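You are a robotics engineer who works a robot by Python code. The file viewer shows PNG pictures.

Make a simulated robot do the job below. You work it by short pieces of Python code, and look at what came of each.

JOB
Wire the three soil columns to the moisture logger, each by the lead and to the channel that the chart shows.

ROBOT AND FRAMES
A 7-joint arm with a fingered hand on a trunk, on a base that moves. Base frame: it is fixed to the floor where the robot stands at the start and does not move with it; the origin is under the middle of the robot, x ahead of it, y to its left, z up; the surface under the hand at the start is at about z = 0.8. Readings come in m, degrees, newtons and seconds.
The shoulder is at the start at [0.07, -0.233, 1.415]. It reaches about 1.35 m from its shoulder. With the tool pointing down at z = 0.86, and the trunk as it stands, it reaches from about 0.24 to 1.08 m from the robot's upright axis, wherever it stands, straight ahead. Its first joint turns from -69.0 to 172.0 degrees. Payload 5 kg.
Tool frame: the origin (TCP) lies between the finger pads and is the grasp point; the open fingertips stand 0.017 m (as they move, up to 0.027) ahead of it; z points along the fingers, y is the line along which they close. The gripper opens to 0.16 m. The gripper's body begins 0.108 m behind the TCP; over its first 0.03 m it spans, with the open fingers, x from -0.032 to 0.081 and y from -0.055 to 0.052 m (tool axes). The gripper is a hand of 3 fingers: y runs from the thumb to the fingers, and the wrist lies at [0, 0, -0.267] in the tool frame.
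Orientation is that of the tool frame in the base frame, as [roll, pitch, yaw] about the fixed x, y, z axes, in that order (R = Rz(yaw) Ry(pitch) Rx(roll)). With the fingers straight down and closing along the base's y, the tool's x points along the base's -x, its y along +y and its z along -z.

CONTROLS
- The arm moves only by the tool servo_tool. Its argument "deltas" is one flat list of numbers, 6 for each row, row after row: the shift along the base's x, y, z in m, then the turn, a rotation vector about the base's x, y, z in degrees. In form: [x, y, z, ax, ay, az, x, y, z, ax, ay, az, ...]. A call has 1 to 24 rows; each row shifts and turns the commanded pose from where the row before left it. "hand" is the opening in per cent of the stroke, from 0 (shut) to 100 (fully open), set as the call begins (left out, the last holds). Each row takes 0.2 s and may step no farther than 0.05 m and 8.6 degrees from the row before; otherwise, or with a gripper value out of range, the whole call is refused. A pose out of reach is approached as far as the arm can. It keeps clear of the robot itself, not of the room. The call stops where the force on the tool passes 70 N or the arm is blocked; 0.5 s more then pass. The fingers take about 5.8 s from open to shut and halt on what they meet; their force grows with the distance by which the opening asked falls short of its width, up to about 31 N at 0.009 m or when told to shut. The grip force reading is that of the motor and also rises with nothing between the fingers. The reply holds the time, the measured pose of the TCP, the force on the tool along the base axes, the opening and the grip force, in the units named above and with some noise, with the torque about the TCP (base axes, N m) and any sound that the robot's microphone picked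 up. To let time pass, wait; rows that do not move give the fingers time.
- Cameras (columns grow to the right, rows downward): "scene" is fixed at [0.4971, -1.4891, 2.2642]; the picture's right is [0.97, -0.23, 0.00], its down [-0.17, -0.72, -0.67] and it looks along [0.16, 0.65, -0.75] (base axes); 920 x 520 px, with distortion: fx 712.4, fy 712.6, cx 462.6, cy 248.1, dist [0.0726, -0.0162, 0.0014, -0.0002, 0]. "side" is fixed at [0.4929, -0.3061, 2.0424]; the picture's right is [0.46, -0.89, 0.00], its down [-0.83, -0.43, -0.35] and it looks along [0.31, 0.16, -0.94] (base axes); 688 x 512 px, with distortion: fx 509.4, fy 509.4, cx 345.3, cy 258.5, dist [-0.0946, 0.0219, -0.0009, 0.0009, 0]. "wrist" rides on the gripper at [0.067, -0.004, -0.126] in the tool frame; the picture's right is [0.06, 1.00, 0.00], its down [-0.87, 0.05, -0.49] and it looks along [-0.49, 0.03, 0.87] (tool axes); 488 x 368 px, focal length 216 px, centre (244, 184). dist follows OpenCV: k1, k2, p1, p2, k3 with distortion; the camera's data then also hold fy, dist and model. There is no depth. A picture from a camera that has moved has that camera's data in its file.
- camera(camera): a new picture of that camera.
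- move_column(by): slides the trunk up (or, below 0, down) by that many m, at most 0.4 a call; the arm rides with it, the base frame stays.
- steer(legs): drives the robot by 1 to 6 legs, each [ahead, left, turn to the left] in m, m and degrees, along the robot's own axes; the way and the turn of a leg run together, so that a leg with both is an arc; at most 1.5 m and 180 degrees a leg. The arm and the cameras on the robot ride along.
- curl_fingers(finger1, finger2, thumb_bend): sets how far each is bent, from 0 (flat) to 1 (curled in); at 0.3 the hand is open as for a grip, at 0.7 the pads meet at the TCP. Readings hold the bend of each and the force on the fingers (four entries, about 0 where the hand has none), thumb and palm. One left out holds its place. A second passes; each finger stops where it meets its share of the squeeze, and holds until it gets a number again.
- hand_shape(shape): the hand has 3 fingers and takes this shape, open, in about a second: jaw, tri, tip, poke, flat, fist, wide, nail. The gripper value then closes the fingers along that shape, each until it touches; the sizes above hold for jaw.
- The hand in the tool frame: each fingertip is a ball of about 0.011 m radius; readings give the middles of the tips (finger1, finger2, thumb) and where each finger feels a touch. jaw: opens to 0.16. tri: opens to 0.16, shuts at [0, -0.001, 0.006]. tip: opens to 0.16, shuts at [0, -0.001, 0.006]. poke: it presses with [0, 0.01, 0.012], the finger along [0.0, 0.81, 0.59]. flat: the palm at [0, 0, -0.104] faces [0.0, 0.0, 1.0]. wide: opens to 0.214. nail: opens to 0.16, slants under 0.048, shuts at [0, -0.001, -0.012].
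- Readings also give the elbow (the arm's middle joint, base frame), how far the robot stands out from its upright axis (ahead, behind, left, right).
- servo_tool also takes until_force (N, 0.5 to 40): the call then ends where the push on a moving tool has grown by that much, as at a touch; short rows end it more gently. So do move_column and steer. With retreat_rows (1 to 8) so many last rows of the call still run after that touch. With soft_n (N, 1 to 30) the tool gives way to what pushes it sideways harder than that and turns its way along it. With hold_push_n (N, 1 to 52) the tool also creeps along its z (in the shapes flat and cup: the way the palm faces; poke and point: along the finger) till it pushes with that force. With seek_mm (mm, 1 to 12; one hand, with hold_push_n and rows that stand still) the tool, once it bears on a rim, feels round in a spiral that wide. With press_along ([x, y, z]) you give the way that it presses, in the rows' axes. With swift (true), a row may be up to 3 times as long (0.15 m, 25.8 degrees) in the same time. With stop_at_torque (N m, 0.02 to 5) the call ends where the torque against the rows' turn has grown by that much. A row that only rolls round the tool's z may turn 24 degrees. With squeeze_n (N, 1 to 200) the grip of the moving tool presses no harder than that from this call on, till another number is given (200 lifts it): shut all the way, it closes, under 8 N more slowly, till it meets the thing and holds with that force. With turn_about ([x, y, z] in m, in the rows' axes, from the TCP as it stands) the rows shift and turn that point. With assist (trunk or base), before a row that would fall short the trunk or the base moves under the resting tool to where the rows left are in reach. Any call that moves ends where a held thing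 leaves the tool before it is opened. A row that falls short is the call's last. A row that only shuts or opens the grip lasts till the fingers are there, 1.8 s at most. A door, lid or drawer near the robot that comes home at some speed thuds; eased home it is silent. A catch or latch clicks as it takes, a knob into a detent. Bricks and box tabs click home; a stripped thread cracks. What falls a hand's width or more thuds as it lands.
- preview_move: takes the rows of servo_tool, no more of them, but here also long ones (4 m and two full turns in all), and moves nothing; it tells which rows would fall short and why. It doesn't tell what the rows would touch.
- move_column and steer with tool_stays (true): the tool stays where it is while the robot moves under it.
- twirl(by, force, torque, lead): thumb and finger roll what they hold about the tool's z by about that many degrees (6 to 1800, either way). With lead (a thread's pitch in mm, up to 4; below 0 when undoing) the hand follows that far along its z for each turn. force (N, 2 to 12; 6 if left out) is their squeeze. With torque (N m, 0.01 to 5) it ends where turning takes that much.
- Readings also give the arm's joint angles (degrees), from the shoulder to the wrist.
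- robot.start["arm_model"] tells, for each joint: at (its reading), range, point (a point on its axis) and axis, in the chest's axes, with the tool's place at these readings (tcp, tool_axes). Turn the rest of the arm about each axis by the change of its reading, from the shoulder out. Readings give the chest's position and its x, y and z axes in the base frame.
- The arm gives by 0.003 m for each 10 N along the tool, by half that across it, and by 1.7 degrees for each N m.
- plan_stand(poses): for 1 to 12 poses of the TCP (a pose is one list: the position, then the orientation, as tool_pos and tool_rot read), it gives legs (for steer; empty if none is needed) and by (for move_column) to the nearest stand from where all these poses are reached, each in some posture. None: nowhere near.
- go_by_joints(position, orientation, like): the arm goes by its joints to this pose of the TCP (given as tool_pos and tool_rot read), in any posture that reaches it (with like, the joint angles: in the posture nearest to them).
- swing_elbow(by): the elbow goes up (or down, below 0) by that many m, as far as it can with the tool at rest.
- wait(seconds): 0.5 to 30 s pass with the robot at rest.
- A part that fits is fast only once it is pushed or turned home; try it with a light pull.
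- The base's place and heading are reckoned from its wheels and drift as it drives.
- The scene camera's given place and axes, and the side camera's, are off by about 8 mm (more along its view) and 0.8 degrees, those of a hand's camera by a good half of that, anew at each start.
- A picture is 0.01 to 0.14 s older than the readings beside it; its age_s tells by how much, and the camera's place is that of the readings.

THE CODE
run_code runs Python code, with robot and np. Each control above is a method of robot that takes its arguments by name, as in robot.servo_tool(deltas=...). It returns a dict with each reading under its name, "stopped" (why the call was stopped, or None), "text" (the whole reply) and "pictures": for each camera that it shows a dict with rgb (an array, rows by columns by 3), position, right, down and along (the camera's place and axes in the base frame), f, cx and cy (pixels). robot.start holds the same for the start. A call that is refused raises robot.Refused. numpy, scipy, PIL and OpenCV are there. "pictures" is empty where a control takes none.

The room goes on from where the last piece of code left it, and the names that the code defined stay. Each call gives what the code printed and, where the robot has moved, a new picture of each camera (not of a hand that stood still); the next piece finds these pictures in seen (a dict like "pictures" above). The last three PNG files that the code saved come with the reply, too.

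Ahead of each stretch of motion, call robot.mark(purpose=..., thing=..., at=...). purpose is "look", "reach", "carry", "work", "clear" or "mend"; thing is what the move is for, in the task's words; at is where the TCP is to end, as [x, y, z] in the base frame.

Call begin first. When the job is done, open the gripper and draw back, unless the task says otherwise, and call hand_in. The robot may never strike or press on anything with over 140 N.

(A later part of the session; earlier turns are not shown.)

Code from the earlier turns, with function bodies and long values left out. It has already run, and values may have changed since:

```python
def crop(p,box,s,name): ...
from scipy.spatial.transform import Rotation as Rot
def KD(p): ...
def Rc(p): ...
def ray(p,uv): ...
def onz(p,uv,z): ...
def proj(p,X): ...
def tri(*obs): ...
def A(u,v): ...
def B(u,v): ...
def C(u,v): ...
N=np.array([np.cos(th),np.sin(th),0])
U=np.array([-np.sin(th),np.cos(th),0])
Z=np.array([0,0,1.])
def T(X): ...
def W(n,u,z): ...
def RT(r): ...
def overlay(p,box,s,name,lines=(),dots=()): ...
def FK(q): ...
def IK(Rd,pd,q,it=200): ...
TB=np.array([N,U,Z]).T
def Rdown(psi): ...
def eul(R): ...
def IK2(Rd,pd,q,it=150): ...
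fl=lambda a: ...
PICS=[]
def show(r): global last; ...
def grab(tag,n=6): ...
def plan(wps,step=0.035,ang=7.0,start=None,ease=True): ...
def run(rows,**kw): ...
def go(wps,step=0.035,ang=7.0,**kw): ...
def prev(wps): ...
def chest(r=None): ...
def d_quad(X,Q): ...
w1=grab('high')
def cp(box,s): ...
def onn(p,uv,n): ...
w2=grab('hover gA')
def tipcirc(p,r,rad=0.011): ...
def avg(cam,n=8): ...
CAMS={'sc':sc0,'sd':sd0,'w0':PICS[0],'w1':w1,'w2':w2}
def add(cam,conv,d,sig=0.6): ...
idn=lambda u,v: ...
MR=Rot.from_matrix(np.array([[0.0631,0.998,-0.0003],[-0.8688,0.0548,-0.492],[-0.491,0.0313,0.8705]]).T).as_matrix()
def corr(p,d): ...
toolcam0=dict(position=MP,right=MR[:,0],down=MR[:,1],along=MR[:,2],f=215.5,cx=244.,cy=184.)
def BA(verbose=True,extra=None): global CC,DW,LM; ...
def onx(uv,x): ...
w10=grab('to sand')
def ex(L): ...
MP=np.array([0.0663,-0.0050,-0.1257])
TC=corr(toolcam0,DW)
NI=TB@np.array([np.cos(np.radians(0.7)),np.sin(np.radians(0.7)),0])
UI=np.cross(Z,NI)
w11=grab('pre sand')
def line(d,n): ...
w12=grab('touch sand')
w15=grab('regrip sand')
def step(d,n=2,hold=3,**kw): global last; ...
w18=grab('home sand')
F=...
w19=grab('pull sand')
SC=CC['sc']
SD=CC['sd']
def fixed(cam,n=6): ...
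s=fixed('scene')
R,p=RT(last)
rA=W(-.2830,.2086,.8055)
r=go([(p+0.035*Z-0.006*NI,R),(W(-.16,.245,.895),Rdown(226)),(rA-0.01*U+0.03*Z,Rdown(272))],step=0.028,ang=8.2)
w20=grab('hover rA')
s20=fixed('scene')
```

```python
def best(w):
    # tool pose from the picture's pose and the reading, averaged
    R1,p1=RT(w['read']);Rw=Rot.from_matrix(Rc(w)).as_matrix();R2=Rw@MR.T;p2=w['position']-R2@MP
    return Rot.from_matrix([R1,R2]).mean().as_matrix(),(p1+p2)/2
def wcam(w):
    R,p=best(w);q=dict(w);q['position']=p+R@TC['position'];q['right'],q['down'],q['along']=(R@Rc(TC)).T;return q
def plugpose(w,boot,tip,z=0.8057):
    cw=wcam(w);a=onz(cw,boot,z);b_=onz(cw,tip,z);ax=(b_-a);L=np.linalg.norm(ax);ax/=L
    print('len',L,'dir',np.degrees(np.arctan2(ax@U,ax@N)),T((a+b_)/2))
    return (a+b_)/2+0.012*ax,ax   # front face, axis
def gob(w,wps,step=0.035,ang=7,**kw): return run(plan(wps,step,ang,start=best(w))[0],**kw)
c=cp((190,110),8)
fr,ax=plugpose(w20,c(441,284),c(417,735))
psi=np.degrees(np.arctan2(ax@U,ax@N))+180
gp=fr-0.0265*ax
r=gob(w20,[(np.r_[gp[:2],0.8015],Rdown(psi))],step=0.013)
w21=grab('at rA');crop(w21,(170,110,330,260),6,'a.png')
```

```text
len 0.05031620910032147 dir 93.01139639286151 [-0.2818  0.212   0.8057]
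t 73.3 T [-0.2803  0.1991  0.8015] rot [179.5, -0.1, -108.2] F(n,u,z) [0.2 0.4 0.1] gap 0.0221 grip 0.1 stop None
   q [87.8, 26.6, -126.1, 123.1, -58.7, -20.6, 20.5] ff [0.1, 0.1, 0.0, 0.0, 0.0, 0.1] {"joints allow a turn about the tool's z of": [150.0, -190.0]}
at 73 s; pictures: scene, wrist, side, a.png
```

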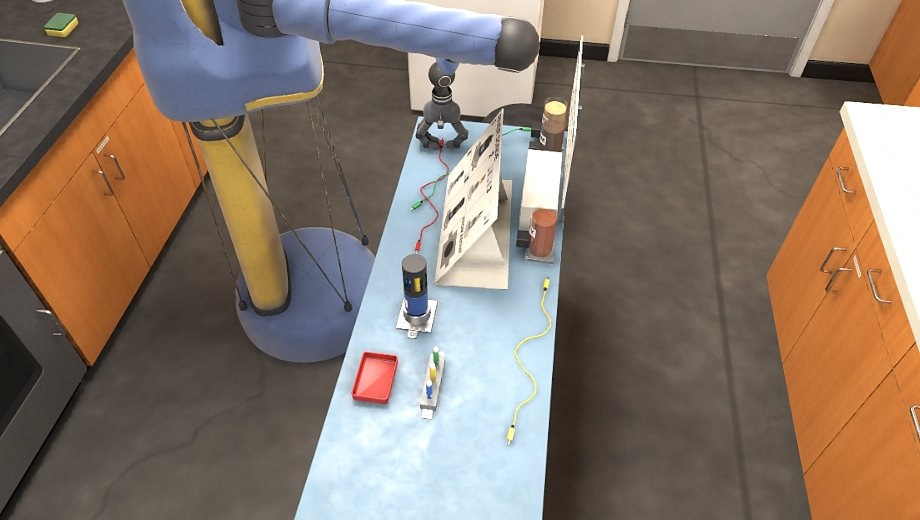

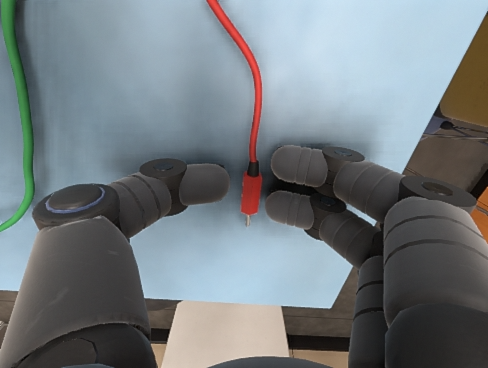

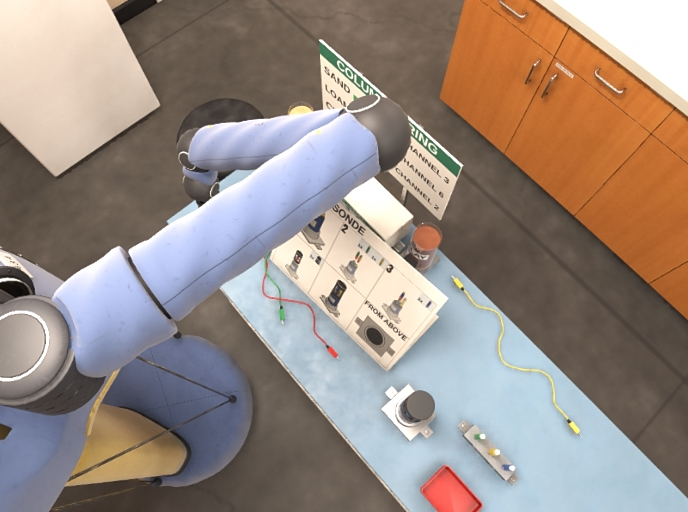

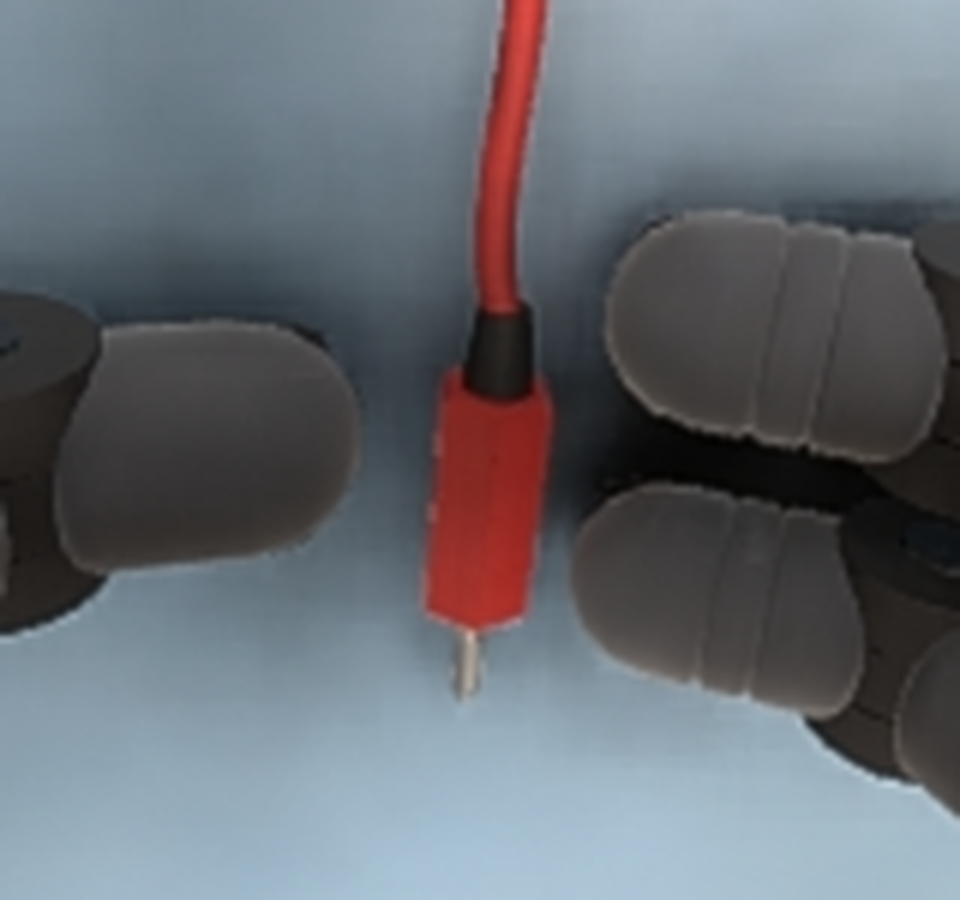

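```python
def pick(d,tag,box=(170,110,330,260)):
    r=run(np.vstack([line(d-0.001*Z,1),line(-0.005*Z,4)]),until_force=2.5)
    r=run(np.zeros((6,6)),hand=0,squeeze_n=5,hold_push_n=3)
    wa=grab('grip '+tag,4);print(last['fingertips']);crop(wa,box,6,'a.png')
    if min(last['finger forces'][4],max(last['finger forces'][:2]))<1: return wa,None
    r=run(line(0.032*Z,4))
    wb=grab('lift '+tag,4);print(last['fingertips']);crop(wb,box,6,'b.png')
    return wa,wb
R,p=RT(last)
w22,w23=pick(-0.0018*ax+0.0007*R[:,1],'rA')
```

```text
t 74.5 T [-0.2808  0.1982  0.7986] rot [179.6, 0.0, -108.2] F(n,u,z) [ 0.3 -0.1  0.4] gap 0.0221 grip 0.0 stop stopped in row 4: the force on the tool changed by as much as was asked; the commanded pose now lies on the row's line, as far along as the tool got
   q [87.6, 26.8, -126.2, 123.1, -58.6, -21.0, 20.3] ff [0.0, 0.0, 0.0, 0.1, 0.7, 0.0] {'touch': [None, None, [0.0008, -0.0234, -0.0012]], "joints allow a turn about the tool's z of": [150.0, -190.0], 'stopped in row 4': "the force on the tool changed by as much as was asked; the commanded pose now lies on the row's line, as far along as the tool got"}
t 76.9 T [-0.2806  0.1988  0.7983] rot [179.5, 0.0, -108.2] F(n,u,z) [ 0.1 -0.1  1.8] gap 0.0044 grip 4.9 stop None
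   q [87.6, 26.8, -126.2, 123.0, -58.5, -21.0, 20.2] ff [0.6, 3.3, 0.0, 0.1, 4.5, 0.0] {'mean force': [0.4, -0.13, 2.6], 'touch': [[0.0089, 0.0027, -0.0083], [-0.0142, 0.0049, -0.0058], [-0.0012, -0.007, -0.0077]], "joints allow a turn about the tool's z of": [150.0, -190.0]}
[[0.0154, 0.0095, -0.0115], [-0.0157, 0.0114, -0.0114], [-0.0003, -0.0163, -0.0128]]
t 78.1 T [-0.2805  0.1986  0.8274] rot [179.5, 0.0, -108.2] F(n,u,z) [-1.  -0.9  0. ] gap 0.0024 grip 4.8 stop None
   q [89.8, 27.3, -124.9, 125.3, -60.4, -19.3, 22.1] ff [1.1, 2.4, 0.0, 0.0, 3.6, 0.0] {'touch': [[0.009, 0.0027, -0.0036], [-0.0125, 0.0036, -0.0053], [-0.0038, -0.0054, -0.0051]], "joints allow a turn about the tool's z of": [150.0, -200.0]}
[[0.0154, 0.0095, -0.0115], [-0.0154, 0.0107, -0.0116], [-0.0002, -0.0147, -0.0126]]
at 78 s; pictures: scene, wrist, side, a.png, b.png
```

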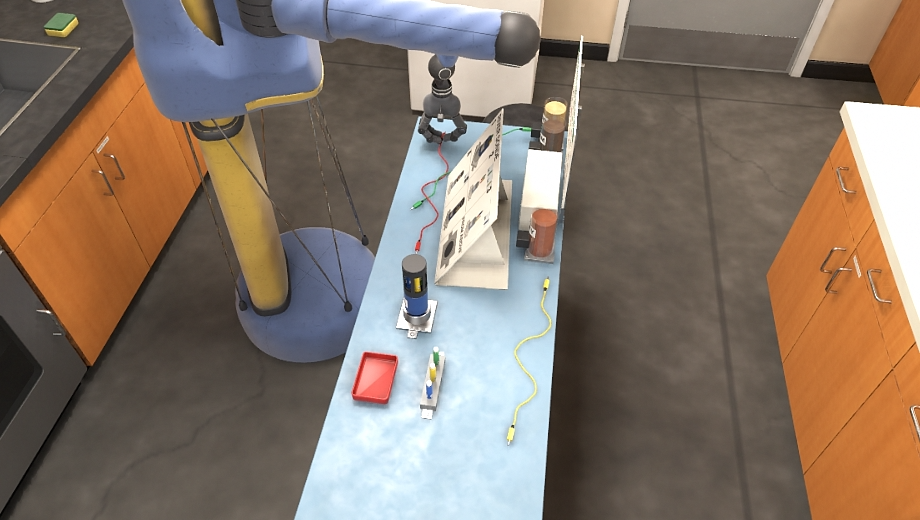

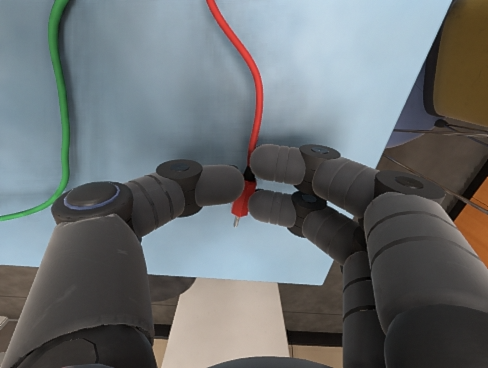

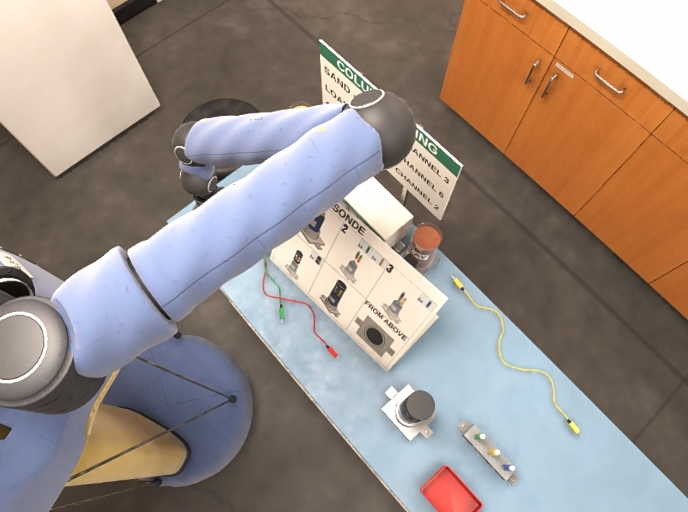

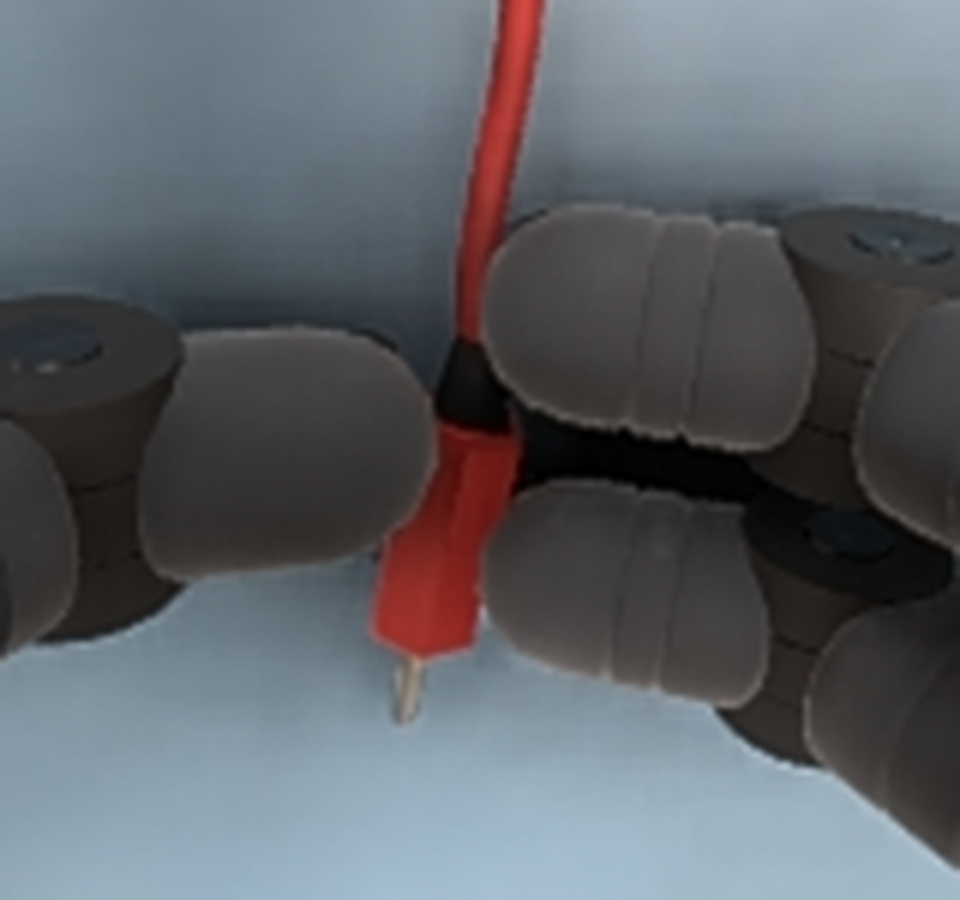

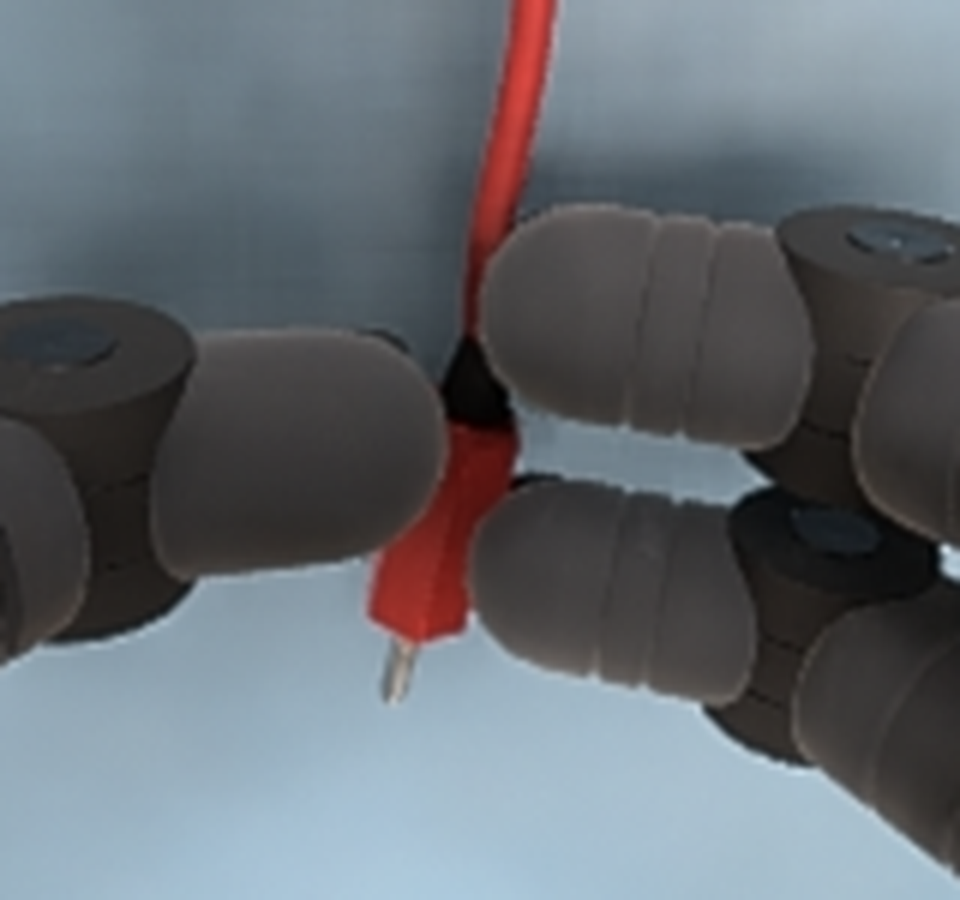

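```python
robot.mark(purpose='carry',thing='red lead',at=fl(W(-.05,.188,.84)))
r=go([(W(-.23,.225,.90),Rdown(240)),(W(-.115,.19,.875),Rdown(188))],step=0.025,ang=8)
w24=grab('to loam');print(last['fingertips'],last['bend'])
crop(w24,(170,110,330,260),6,'a.png')
crop(w24,(0,100,360,368),3.6,'b.png')
s24=fixed('scene');crop(s24,(390,100,560,260),6,'c.png')
```

```text
t 81.2 T [-0.116  0.189  0.875] rot [-179.7, -0.1, 166.3] F(n,u,z) [-0.1 -0.1  0.1] gap 0.0024 grip 5.0 stop None
   q [92.8, 36.2, -117.5, 113.1, -65.6, -8.0, 89.4] ff [1.0, 2.4, 0.0, 0.0, 3.6, 0.0] {'touch': [[0.0088, 0.0022, -0.0046], [-0.0121, 0.0032, -0.0059], [-0.0041, -0.0054, -0.0046]], "joints allow a turn about the tool's z of": [80.0, -260.0]}
[[0.0154, 0.0095, -0.0115], [-0.0154, 0.0107, -0.0116], [-0.0002, -0.0147, -0.0126]] [0.75, 0.74, 0.6]
at 81 s; pictures: scene, wrist, side, a.png, b.png, c.png
```

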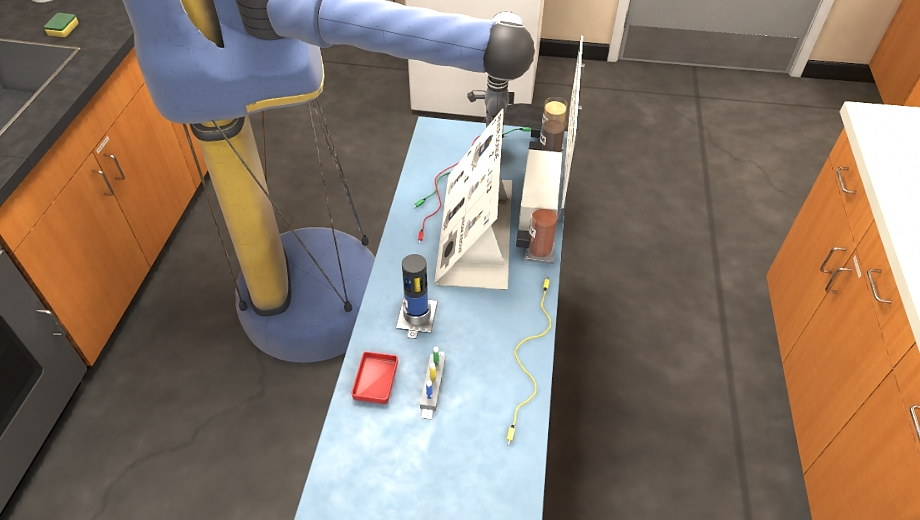

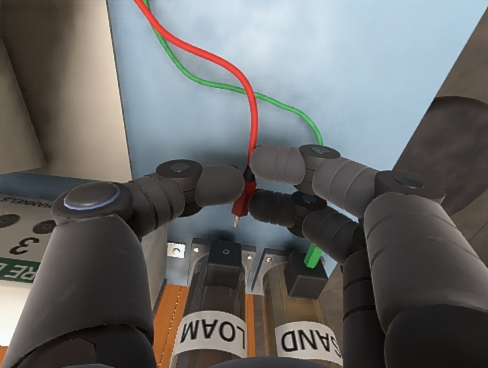

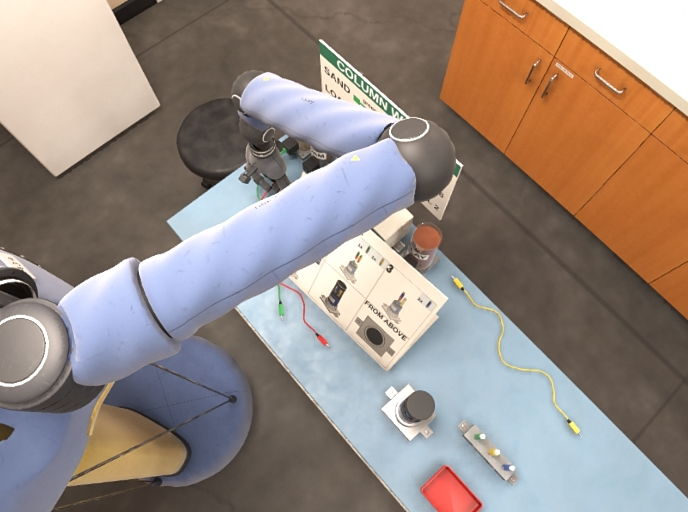

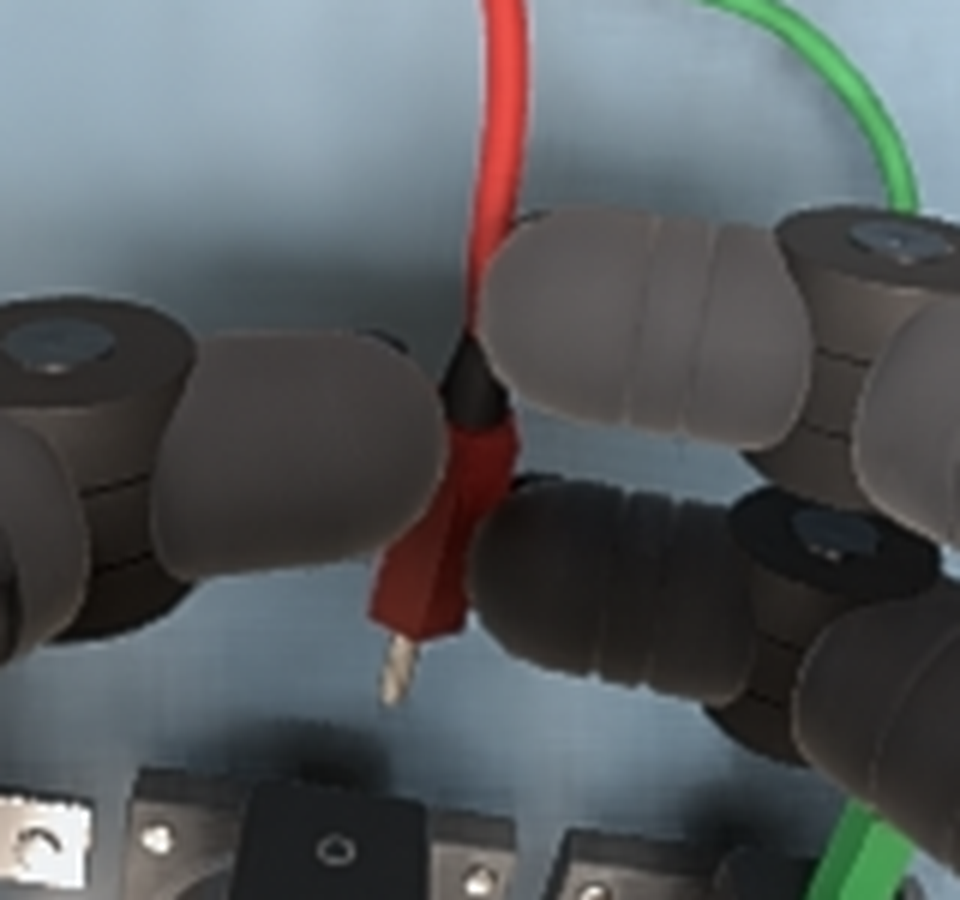

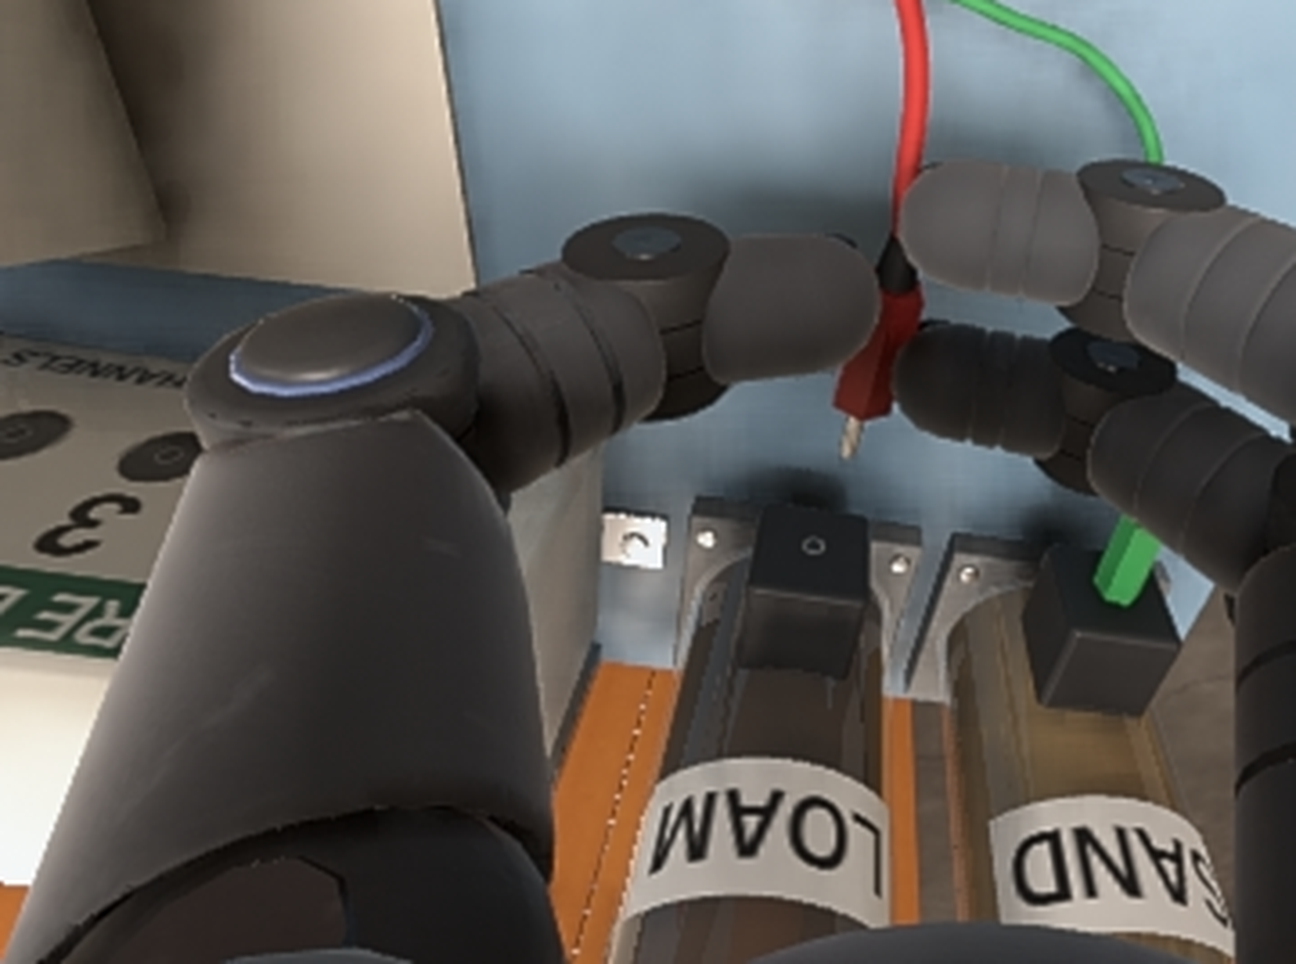

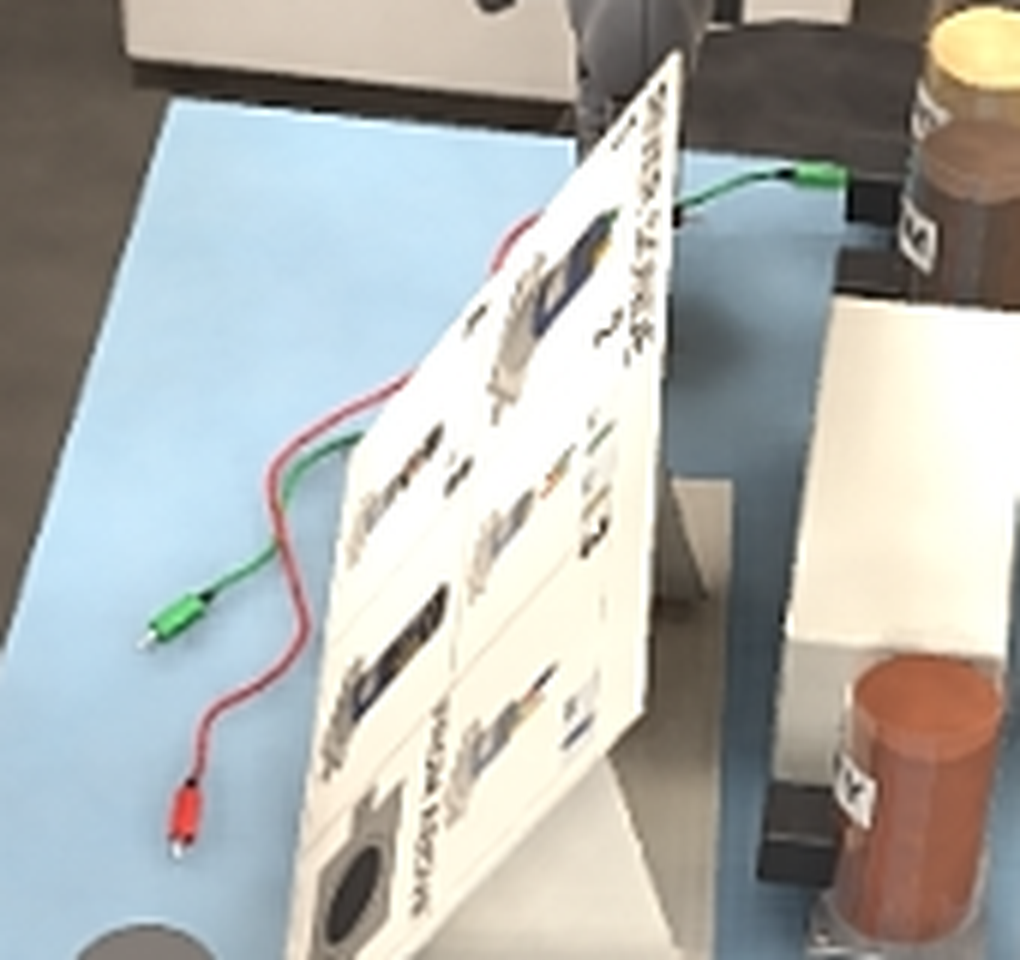

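```python
def raw(w):
    R,p=best(w);q=dict(w);q['position']=p+R@MP;q['right'],q['down'],q['along']=(R@MR).T;return q
for k,w in {'w0':PICS[0],'w1':w1,'w2':w2,'w10':w10,'w11':w11,'w12':w12,'w15':w15,'w24':w24}.items(): CAMS[k]=raw(w)
add('w11',cp((200,170),9),{'S sand':(439,592),'scr sR':(113,650),'scr sL':(757,633)},0.4)
add('w12',cp((200,170),9),{'S sand':(427,527),'scr sR':(98,602),'scr sL':(755,584)},0.4)
add('w15',cp((190,140),7),{'S sand':(383,633),'scr sR':(92,663),'scr sL':(617,695)},0.4)
add('w24',cp((170,110),6),{'S loam':(336,850),'scr lR':(158,838),'scr lL':(481,881)},0.4)
add('w1',cp((110,170),8),{'scr lR':(592,347)},0.5)
add('w24',cp((0,100),3.6),{'scr sR':(968,573),'gusL':(166,237),'blk sTR':(1073,630),'blk sTL':(1182,645)},0.6)
add('sc',cp((390,100),6),{'gusL':(707,598)})
def ex2(L): return np.r_[ex(L),(L['S sand'][2]-0.8415)/0.0007]
BA(['S ','blk','gus','logger','poster'],ex2)
TC=corr(toolcam0,DW);SC=CC['sc'];SD=CC['sd']
crop(w24,(0,195,70,265),14,'a.png')
c=cp((170,110),6)
print('before',onz(TC,c(404,726),-0.0072),onz(TC,c(474,415),-0.0072))
for z in (-0.002,-0.003,-0.004): print(onz(TC,c(392,707),z),onz(TC,c(474,415),-0.005))
```

```text
dw [-0.0031  0.0016  0.0032 -0.0003  0.0056 -0.0046] +- [0.0005 0.0005 0.0009 0.0023 0.0022 0.0022] rms 0.546582167044312
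S ch2 [-0.0064  0.0546  0.842 ] [0.0009 0.0015 0.0012] [('w1', 0.1), ('w10', 0.0)]
S loam [-0.0082  0.1891  0.8415] [0.0009 0.0008 0.0008] [('w10', 0.2), ('w1', 0.1), ('w24', 0.1)]
S sand [-0.0091  0.279   0.8413] [0.0007 0.0005 0.0006] [('w10', 0.0), ('w1', 0.7), ('w11', 0.2), ('w12', 0.2), ('w15', 0.3)]
blk sBR [-0.0087  0.2629  0.8267] [0.0011 0.0009 0.0014] [('w10', 0.1), ('sc', 0.8)]
blk sTL [-0.0089  0.2948  0.8579] [0.0012 0.0007 0.0011] [('w10', 0.3), ('sc', 0.1), ('w24', 0.2)]
blk sTR [-0.0086  0.2629  0.8577] [0.0011 0.0007 0.001 ] [('w10', 0.2), ('sc', 0.7), ('w24', 0.0)]
gusL [-0.0469 -0.0042  0.8015] [0.001  0.0017 0.0016] [('w24', 0.0), ('sc', 0.1)]
logger BL [0.0916 0.1188 0.8986] [0.0017 0.0013 0.002 ] [('sc', 0.1), ('sd', 0.3), ('w1', 0.2)]
logger BR [ 0.096  -0.1174  0.8961] [0.0022 0.0015 0.0035] [('sc', 0.4), ('sd', 0.5), ('w0', 0.1)]
logger FL [-0.005   0.1167  0.8964] [0.0015 0.0012 0.002 ] [('sc', 0.4), ('sd', 0.5), ('w1', 0.2)]
logger FR [-0.0024 -0.1179  0.8929] [0.0019 0.0017 0.0038] [('sc', 0.3), ('sd', 0.5), ('w0', 0.6)]
poster BL [-0.2354  0.0645  0.8041] [0.001  0.0011 0.002 ] [('sc', 0.9), ('sd', 0.7), ('w0', 0.8), ('w1', 0.6)]
poster BR [-0.1976 -0.3543  0.8043] [0.0018 0.0019 0.0042] [('sc', 0.4), ('sd', 0.4)]
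poster TL [-0.0855  0.0768  1.0645] [0.0021 0.0027 0.0036] [('sc', 0.1), ('sd', 0.1)]
poster TR [-0.0487 -0.341   1.061 ] [0.0011 0.0012 0.0029] [('sc', 0.1), ('sd', 0.5), ('w0', 0.2)]
before [-0.0407 -0.0054 -0.0072] [ 0.0013 -0.0005 -0.0072]
[-0.0424 -0.0069 -0.002 ] [ 0.0002 -0.0003 -0.005 ]
[-0.0415 -0.0069 -0.003 ] [ 0.0002 -0.0003 -0.005 ]
[-0.0406 -0.0069 -0.004 ] [ 0.0002 -0.0003 -0.005 ]
at 81 s; pictures: a.png
```

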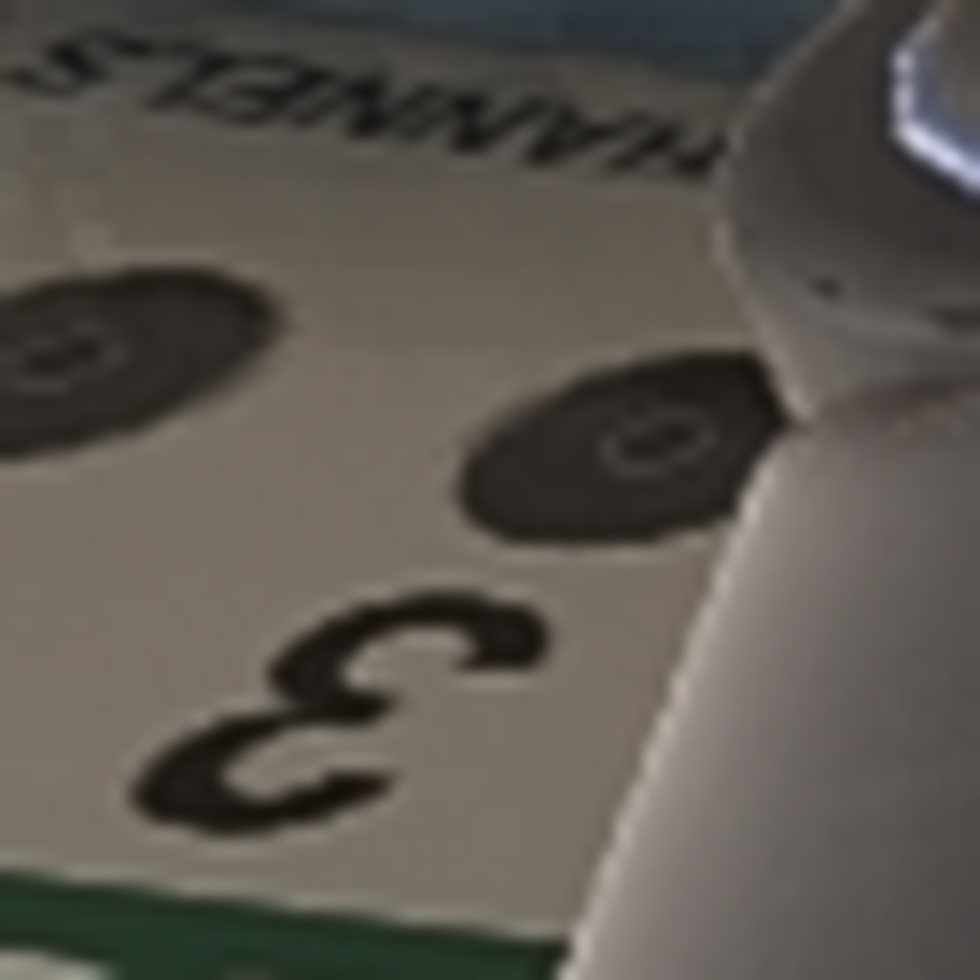

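```python
c=cp((0,195),14)
print('ch3',T(onz(CC['w24'],c(657,439),.8415)),'ch4',T(onz(CC['w24'],c(60,355),.8415)),'ch1',T(onz(CC['w1'],cp((110,170),8)(381,252),.8415)))
def rot(axis,deg): return Rot.from_rotvec(np.asarray(axis)*np.radians(deg)).as_matrix()
tipT=np.array([-0.0412,-0.0069,-0.0033])
Rg=rot(UI,-2)@Rdown(189.7)
print('plug dir',TB.T@Rg@(tipT-[0.0002,-0.0003,-0.005]))
r=gob(w24,[(LM['S loam']-0.02*NI+0.003*Z-Rg@tipT,Rg),(LM['S loam']-0.004*NI-Rg@tipT,Rg)],step=0.016)
w25=grab('pre loam');print(last['fingertips'])
overlay(wcam(w25),(190,170,290,280),9,'a.png',[],[(LM['S loam'],(255,0,0))])
s=fixed('scene');overlay(s,(495,110,565,170),15,'c.png',[([LM['S loam']-0.05*NI,LM['S loam']],(255,255,0)),([LM['S sand']-0.05*NI,LM['S sand']],(255,0,0))])
```

```text
ch3 [-0.0059  0.0175  0.8415] ch4 [-0.0054 -0.0198  0.8415] ch1 [-0.0059  0.092   0.8415]
plug dir [ 0.042   0.0005 -0.0002]
t 83.0 T [-0.0535  0.19    0.8374] rot [-179.7, 1.9, 168.0] F(n,u,z) [ 0.  -0.6 -0.1] gap 0.0024 grip 5.6 stop None
   q [90.2, 35.5, -118.6, 104.4, -62.4, -8.9, 80.3] ff [1.1, 2.3, 0.1, 0.1, 3.7, 0.1] {'touch': [[0.0091, 0.0023, -0.0041], [-0.0122, 0.0032, -0.0063], [-0.0047, -0.0061, -0.0051]], "joints allow a turn about the tool's z of": [90.0, -260.0]}
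[[0.0154, 0.0095, -0.0115], [-0.0154, 0.0107, -0.0116], [-0.0002, -0.0147, -0.0126]]
at 83 s; pictures: scene, wrist, side, a.png, c.png
```

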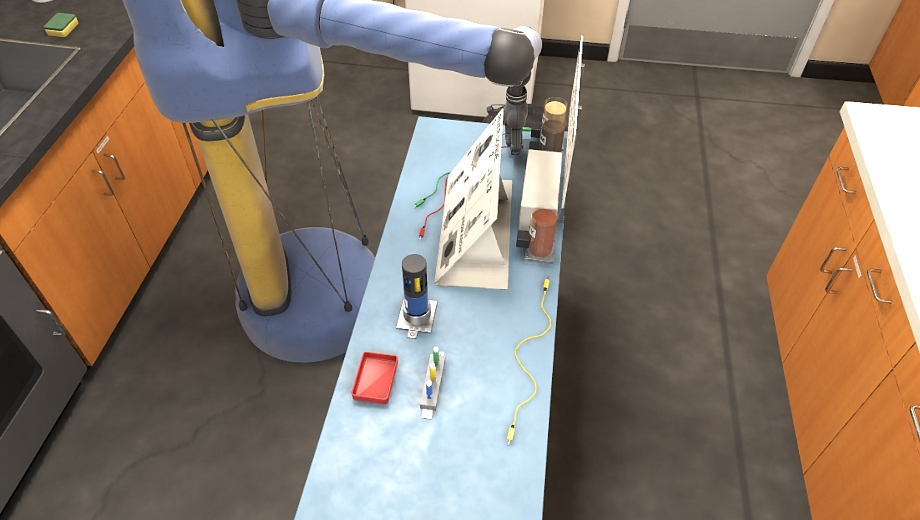

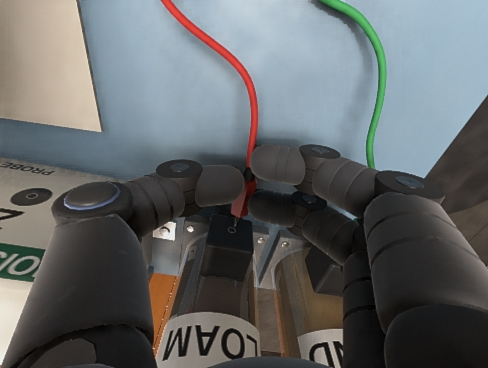

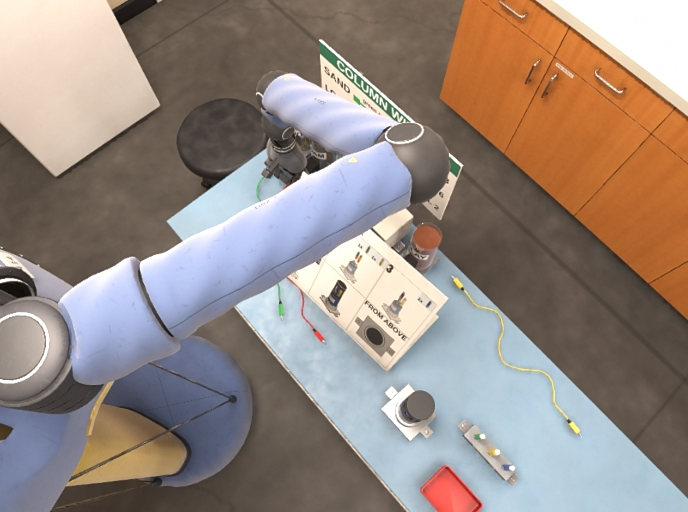

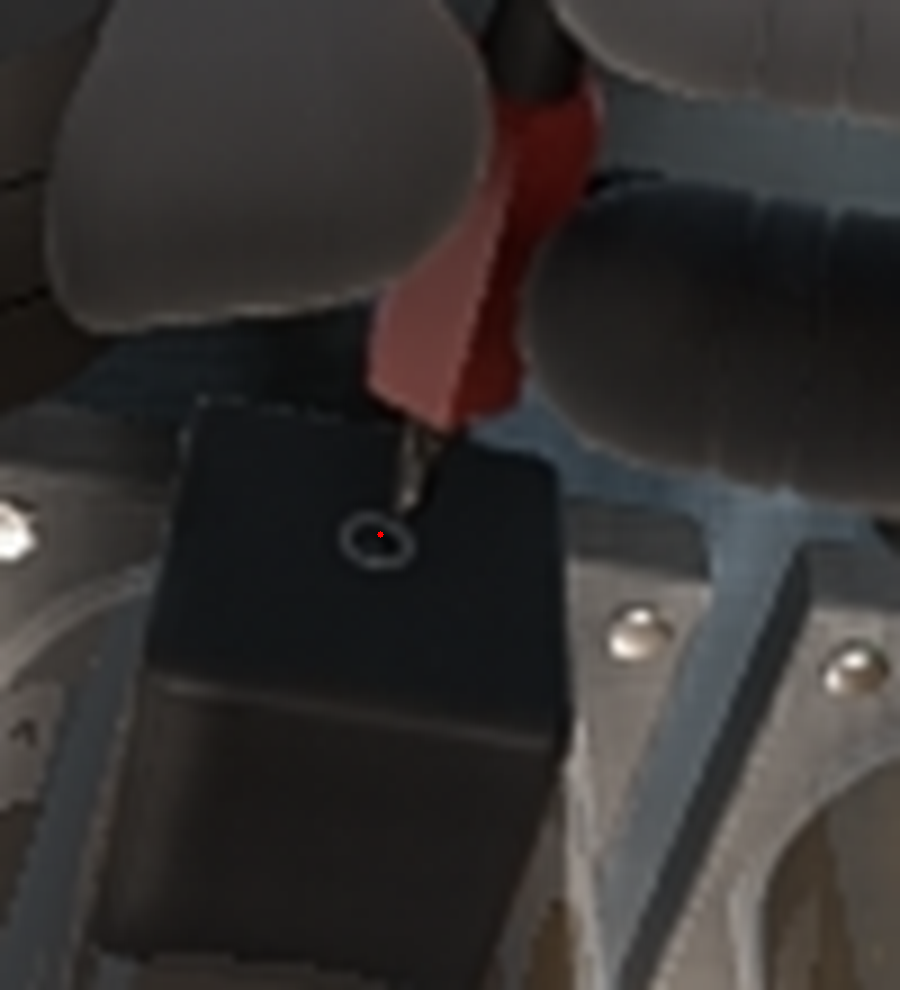

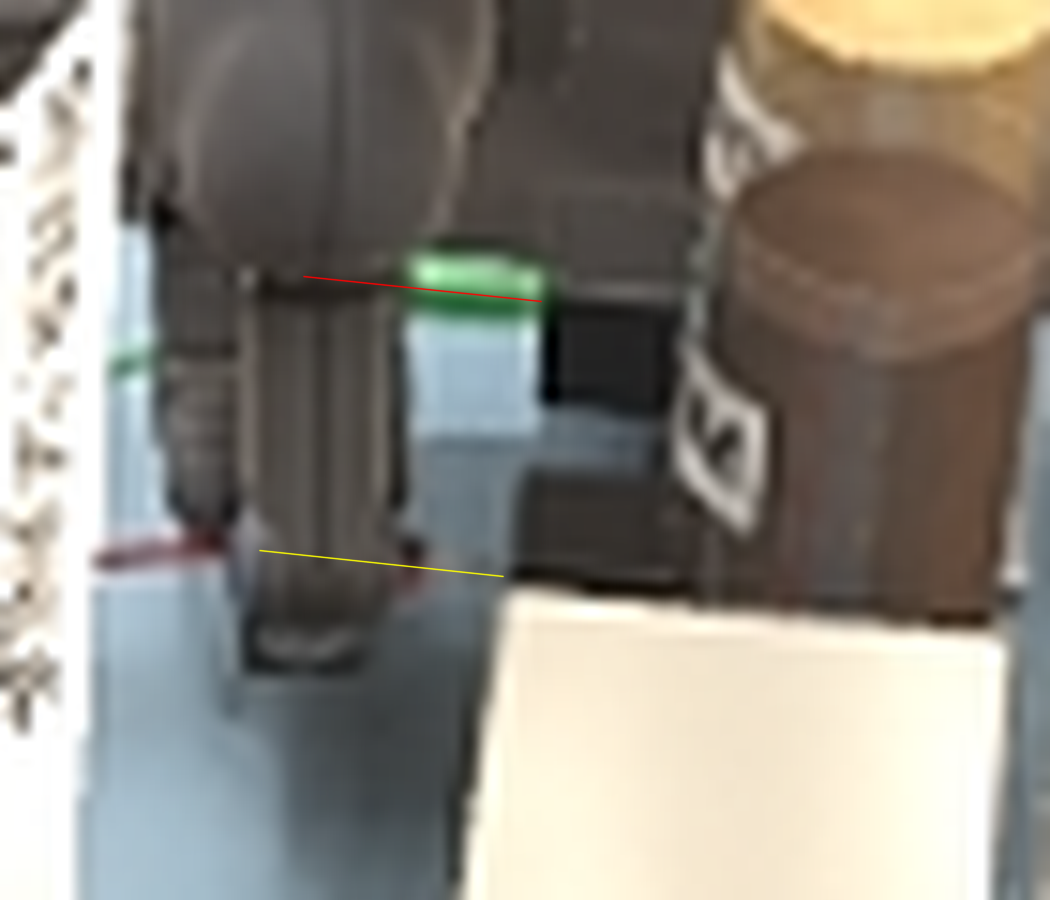

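```python
c=cp((190,170),9);cw=wcam(w25)
h=onz(cw,c(377,541),.8415);t_=onz(cw,c(408,521),.8415);d=h-t_;print(d@NI,d@UI)
robot.mark(purpose='work',thing='red lead',at=fl(LM['S loam']+0.013*NI-Rg@tipT))
r=run(np.vstack([line((d@UI)*UI,1),line(0.0105*NI,7)]),until_force=3)
w26=grab('in loam');print(last['fingertips'],last['torque'])
crop(w26,(190,170,290,280),9,'a.png')
s=fixed('scene');crop(s,(495,110,565,170),15,'c.png')
```

```text
0.00271254720083482 -0.0020295041143567403
t 85.3 T [-0.0448  0.187   0.8374] rot [-179.6, 2.1, 168.0] F(n,u,z) [0.2 0.5 0. ] gap 0.0019 grip 5.1 stop stopped in row 8: the force on the tool changed by as much as was asked; the commanded pose now lies on the row's line, as far along as the tool got
   q [90.2, 35.9, -118.4, 103.8, -62.4, -8.6, 79.4] ff [1.4, 3.3, 0.0, 0.0, 3.3, 0.0] {'touch': [[0.0089, 0.0019, -0.0045], [-0.0133, 0.0038, -0.0058], [-0.0017, -0.0051, -0.0069]], "joints allow a turn about the tool's z of": [100.0, -260.0], 'stopped in row 8': "the force on the tool changed by as much as was asked; the commanded pose now lies on the row's line, as far along as the tool got"}
[[0.016, 0.0093, -0.0122], [-0.0146, 0.0111, -0.0109], [0.0007, -0.0142, -0.0136]] [-0.02, 0.0, 0.01]
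at 85 s; pictures: scene, wrist, side, a.png, c.png
```

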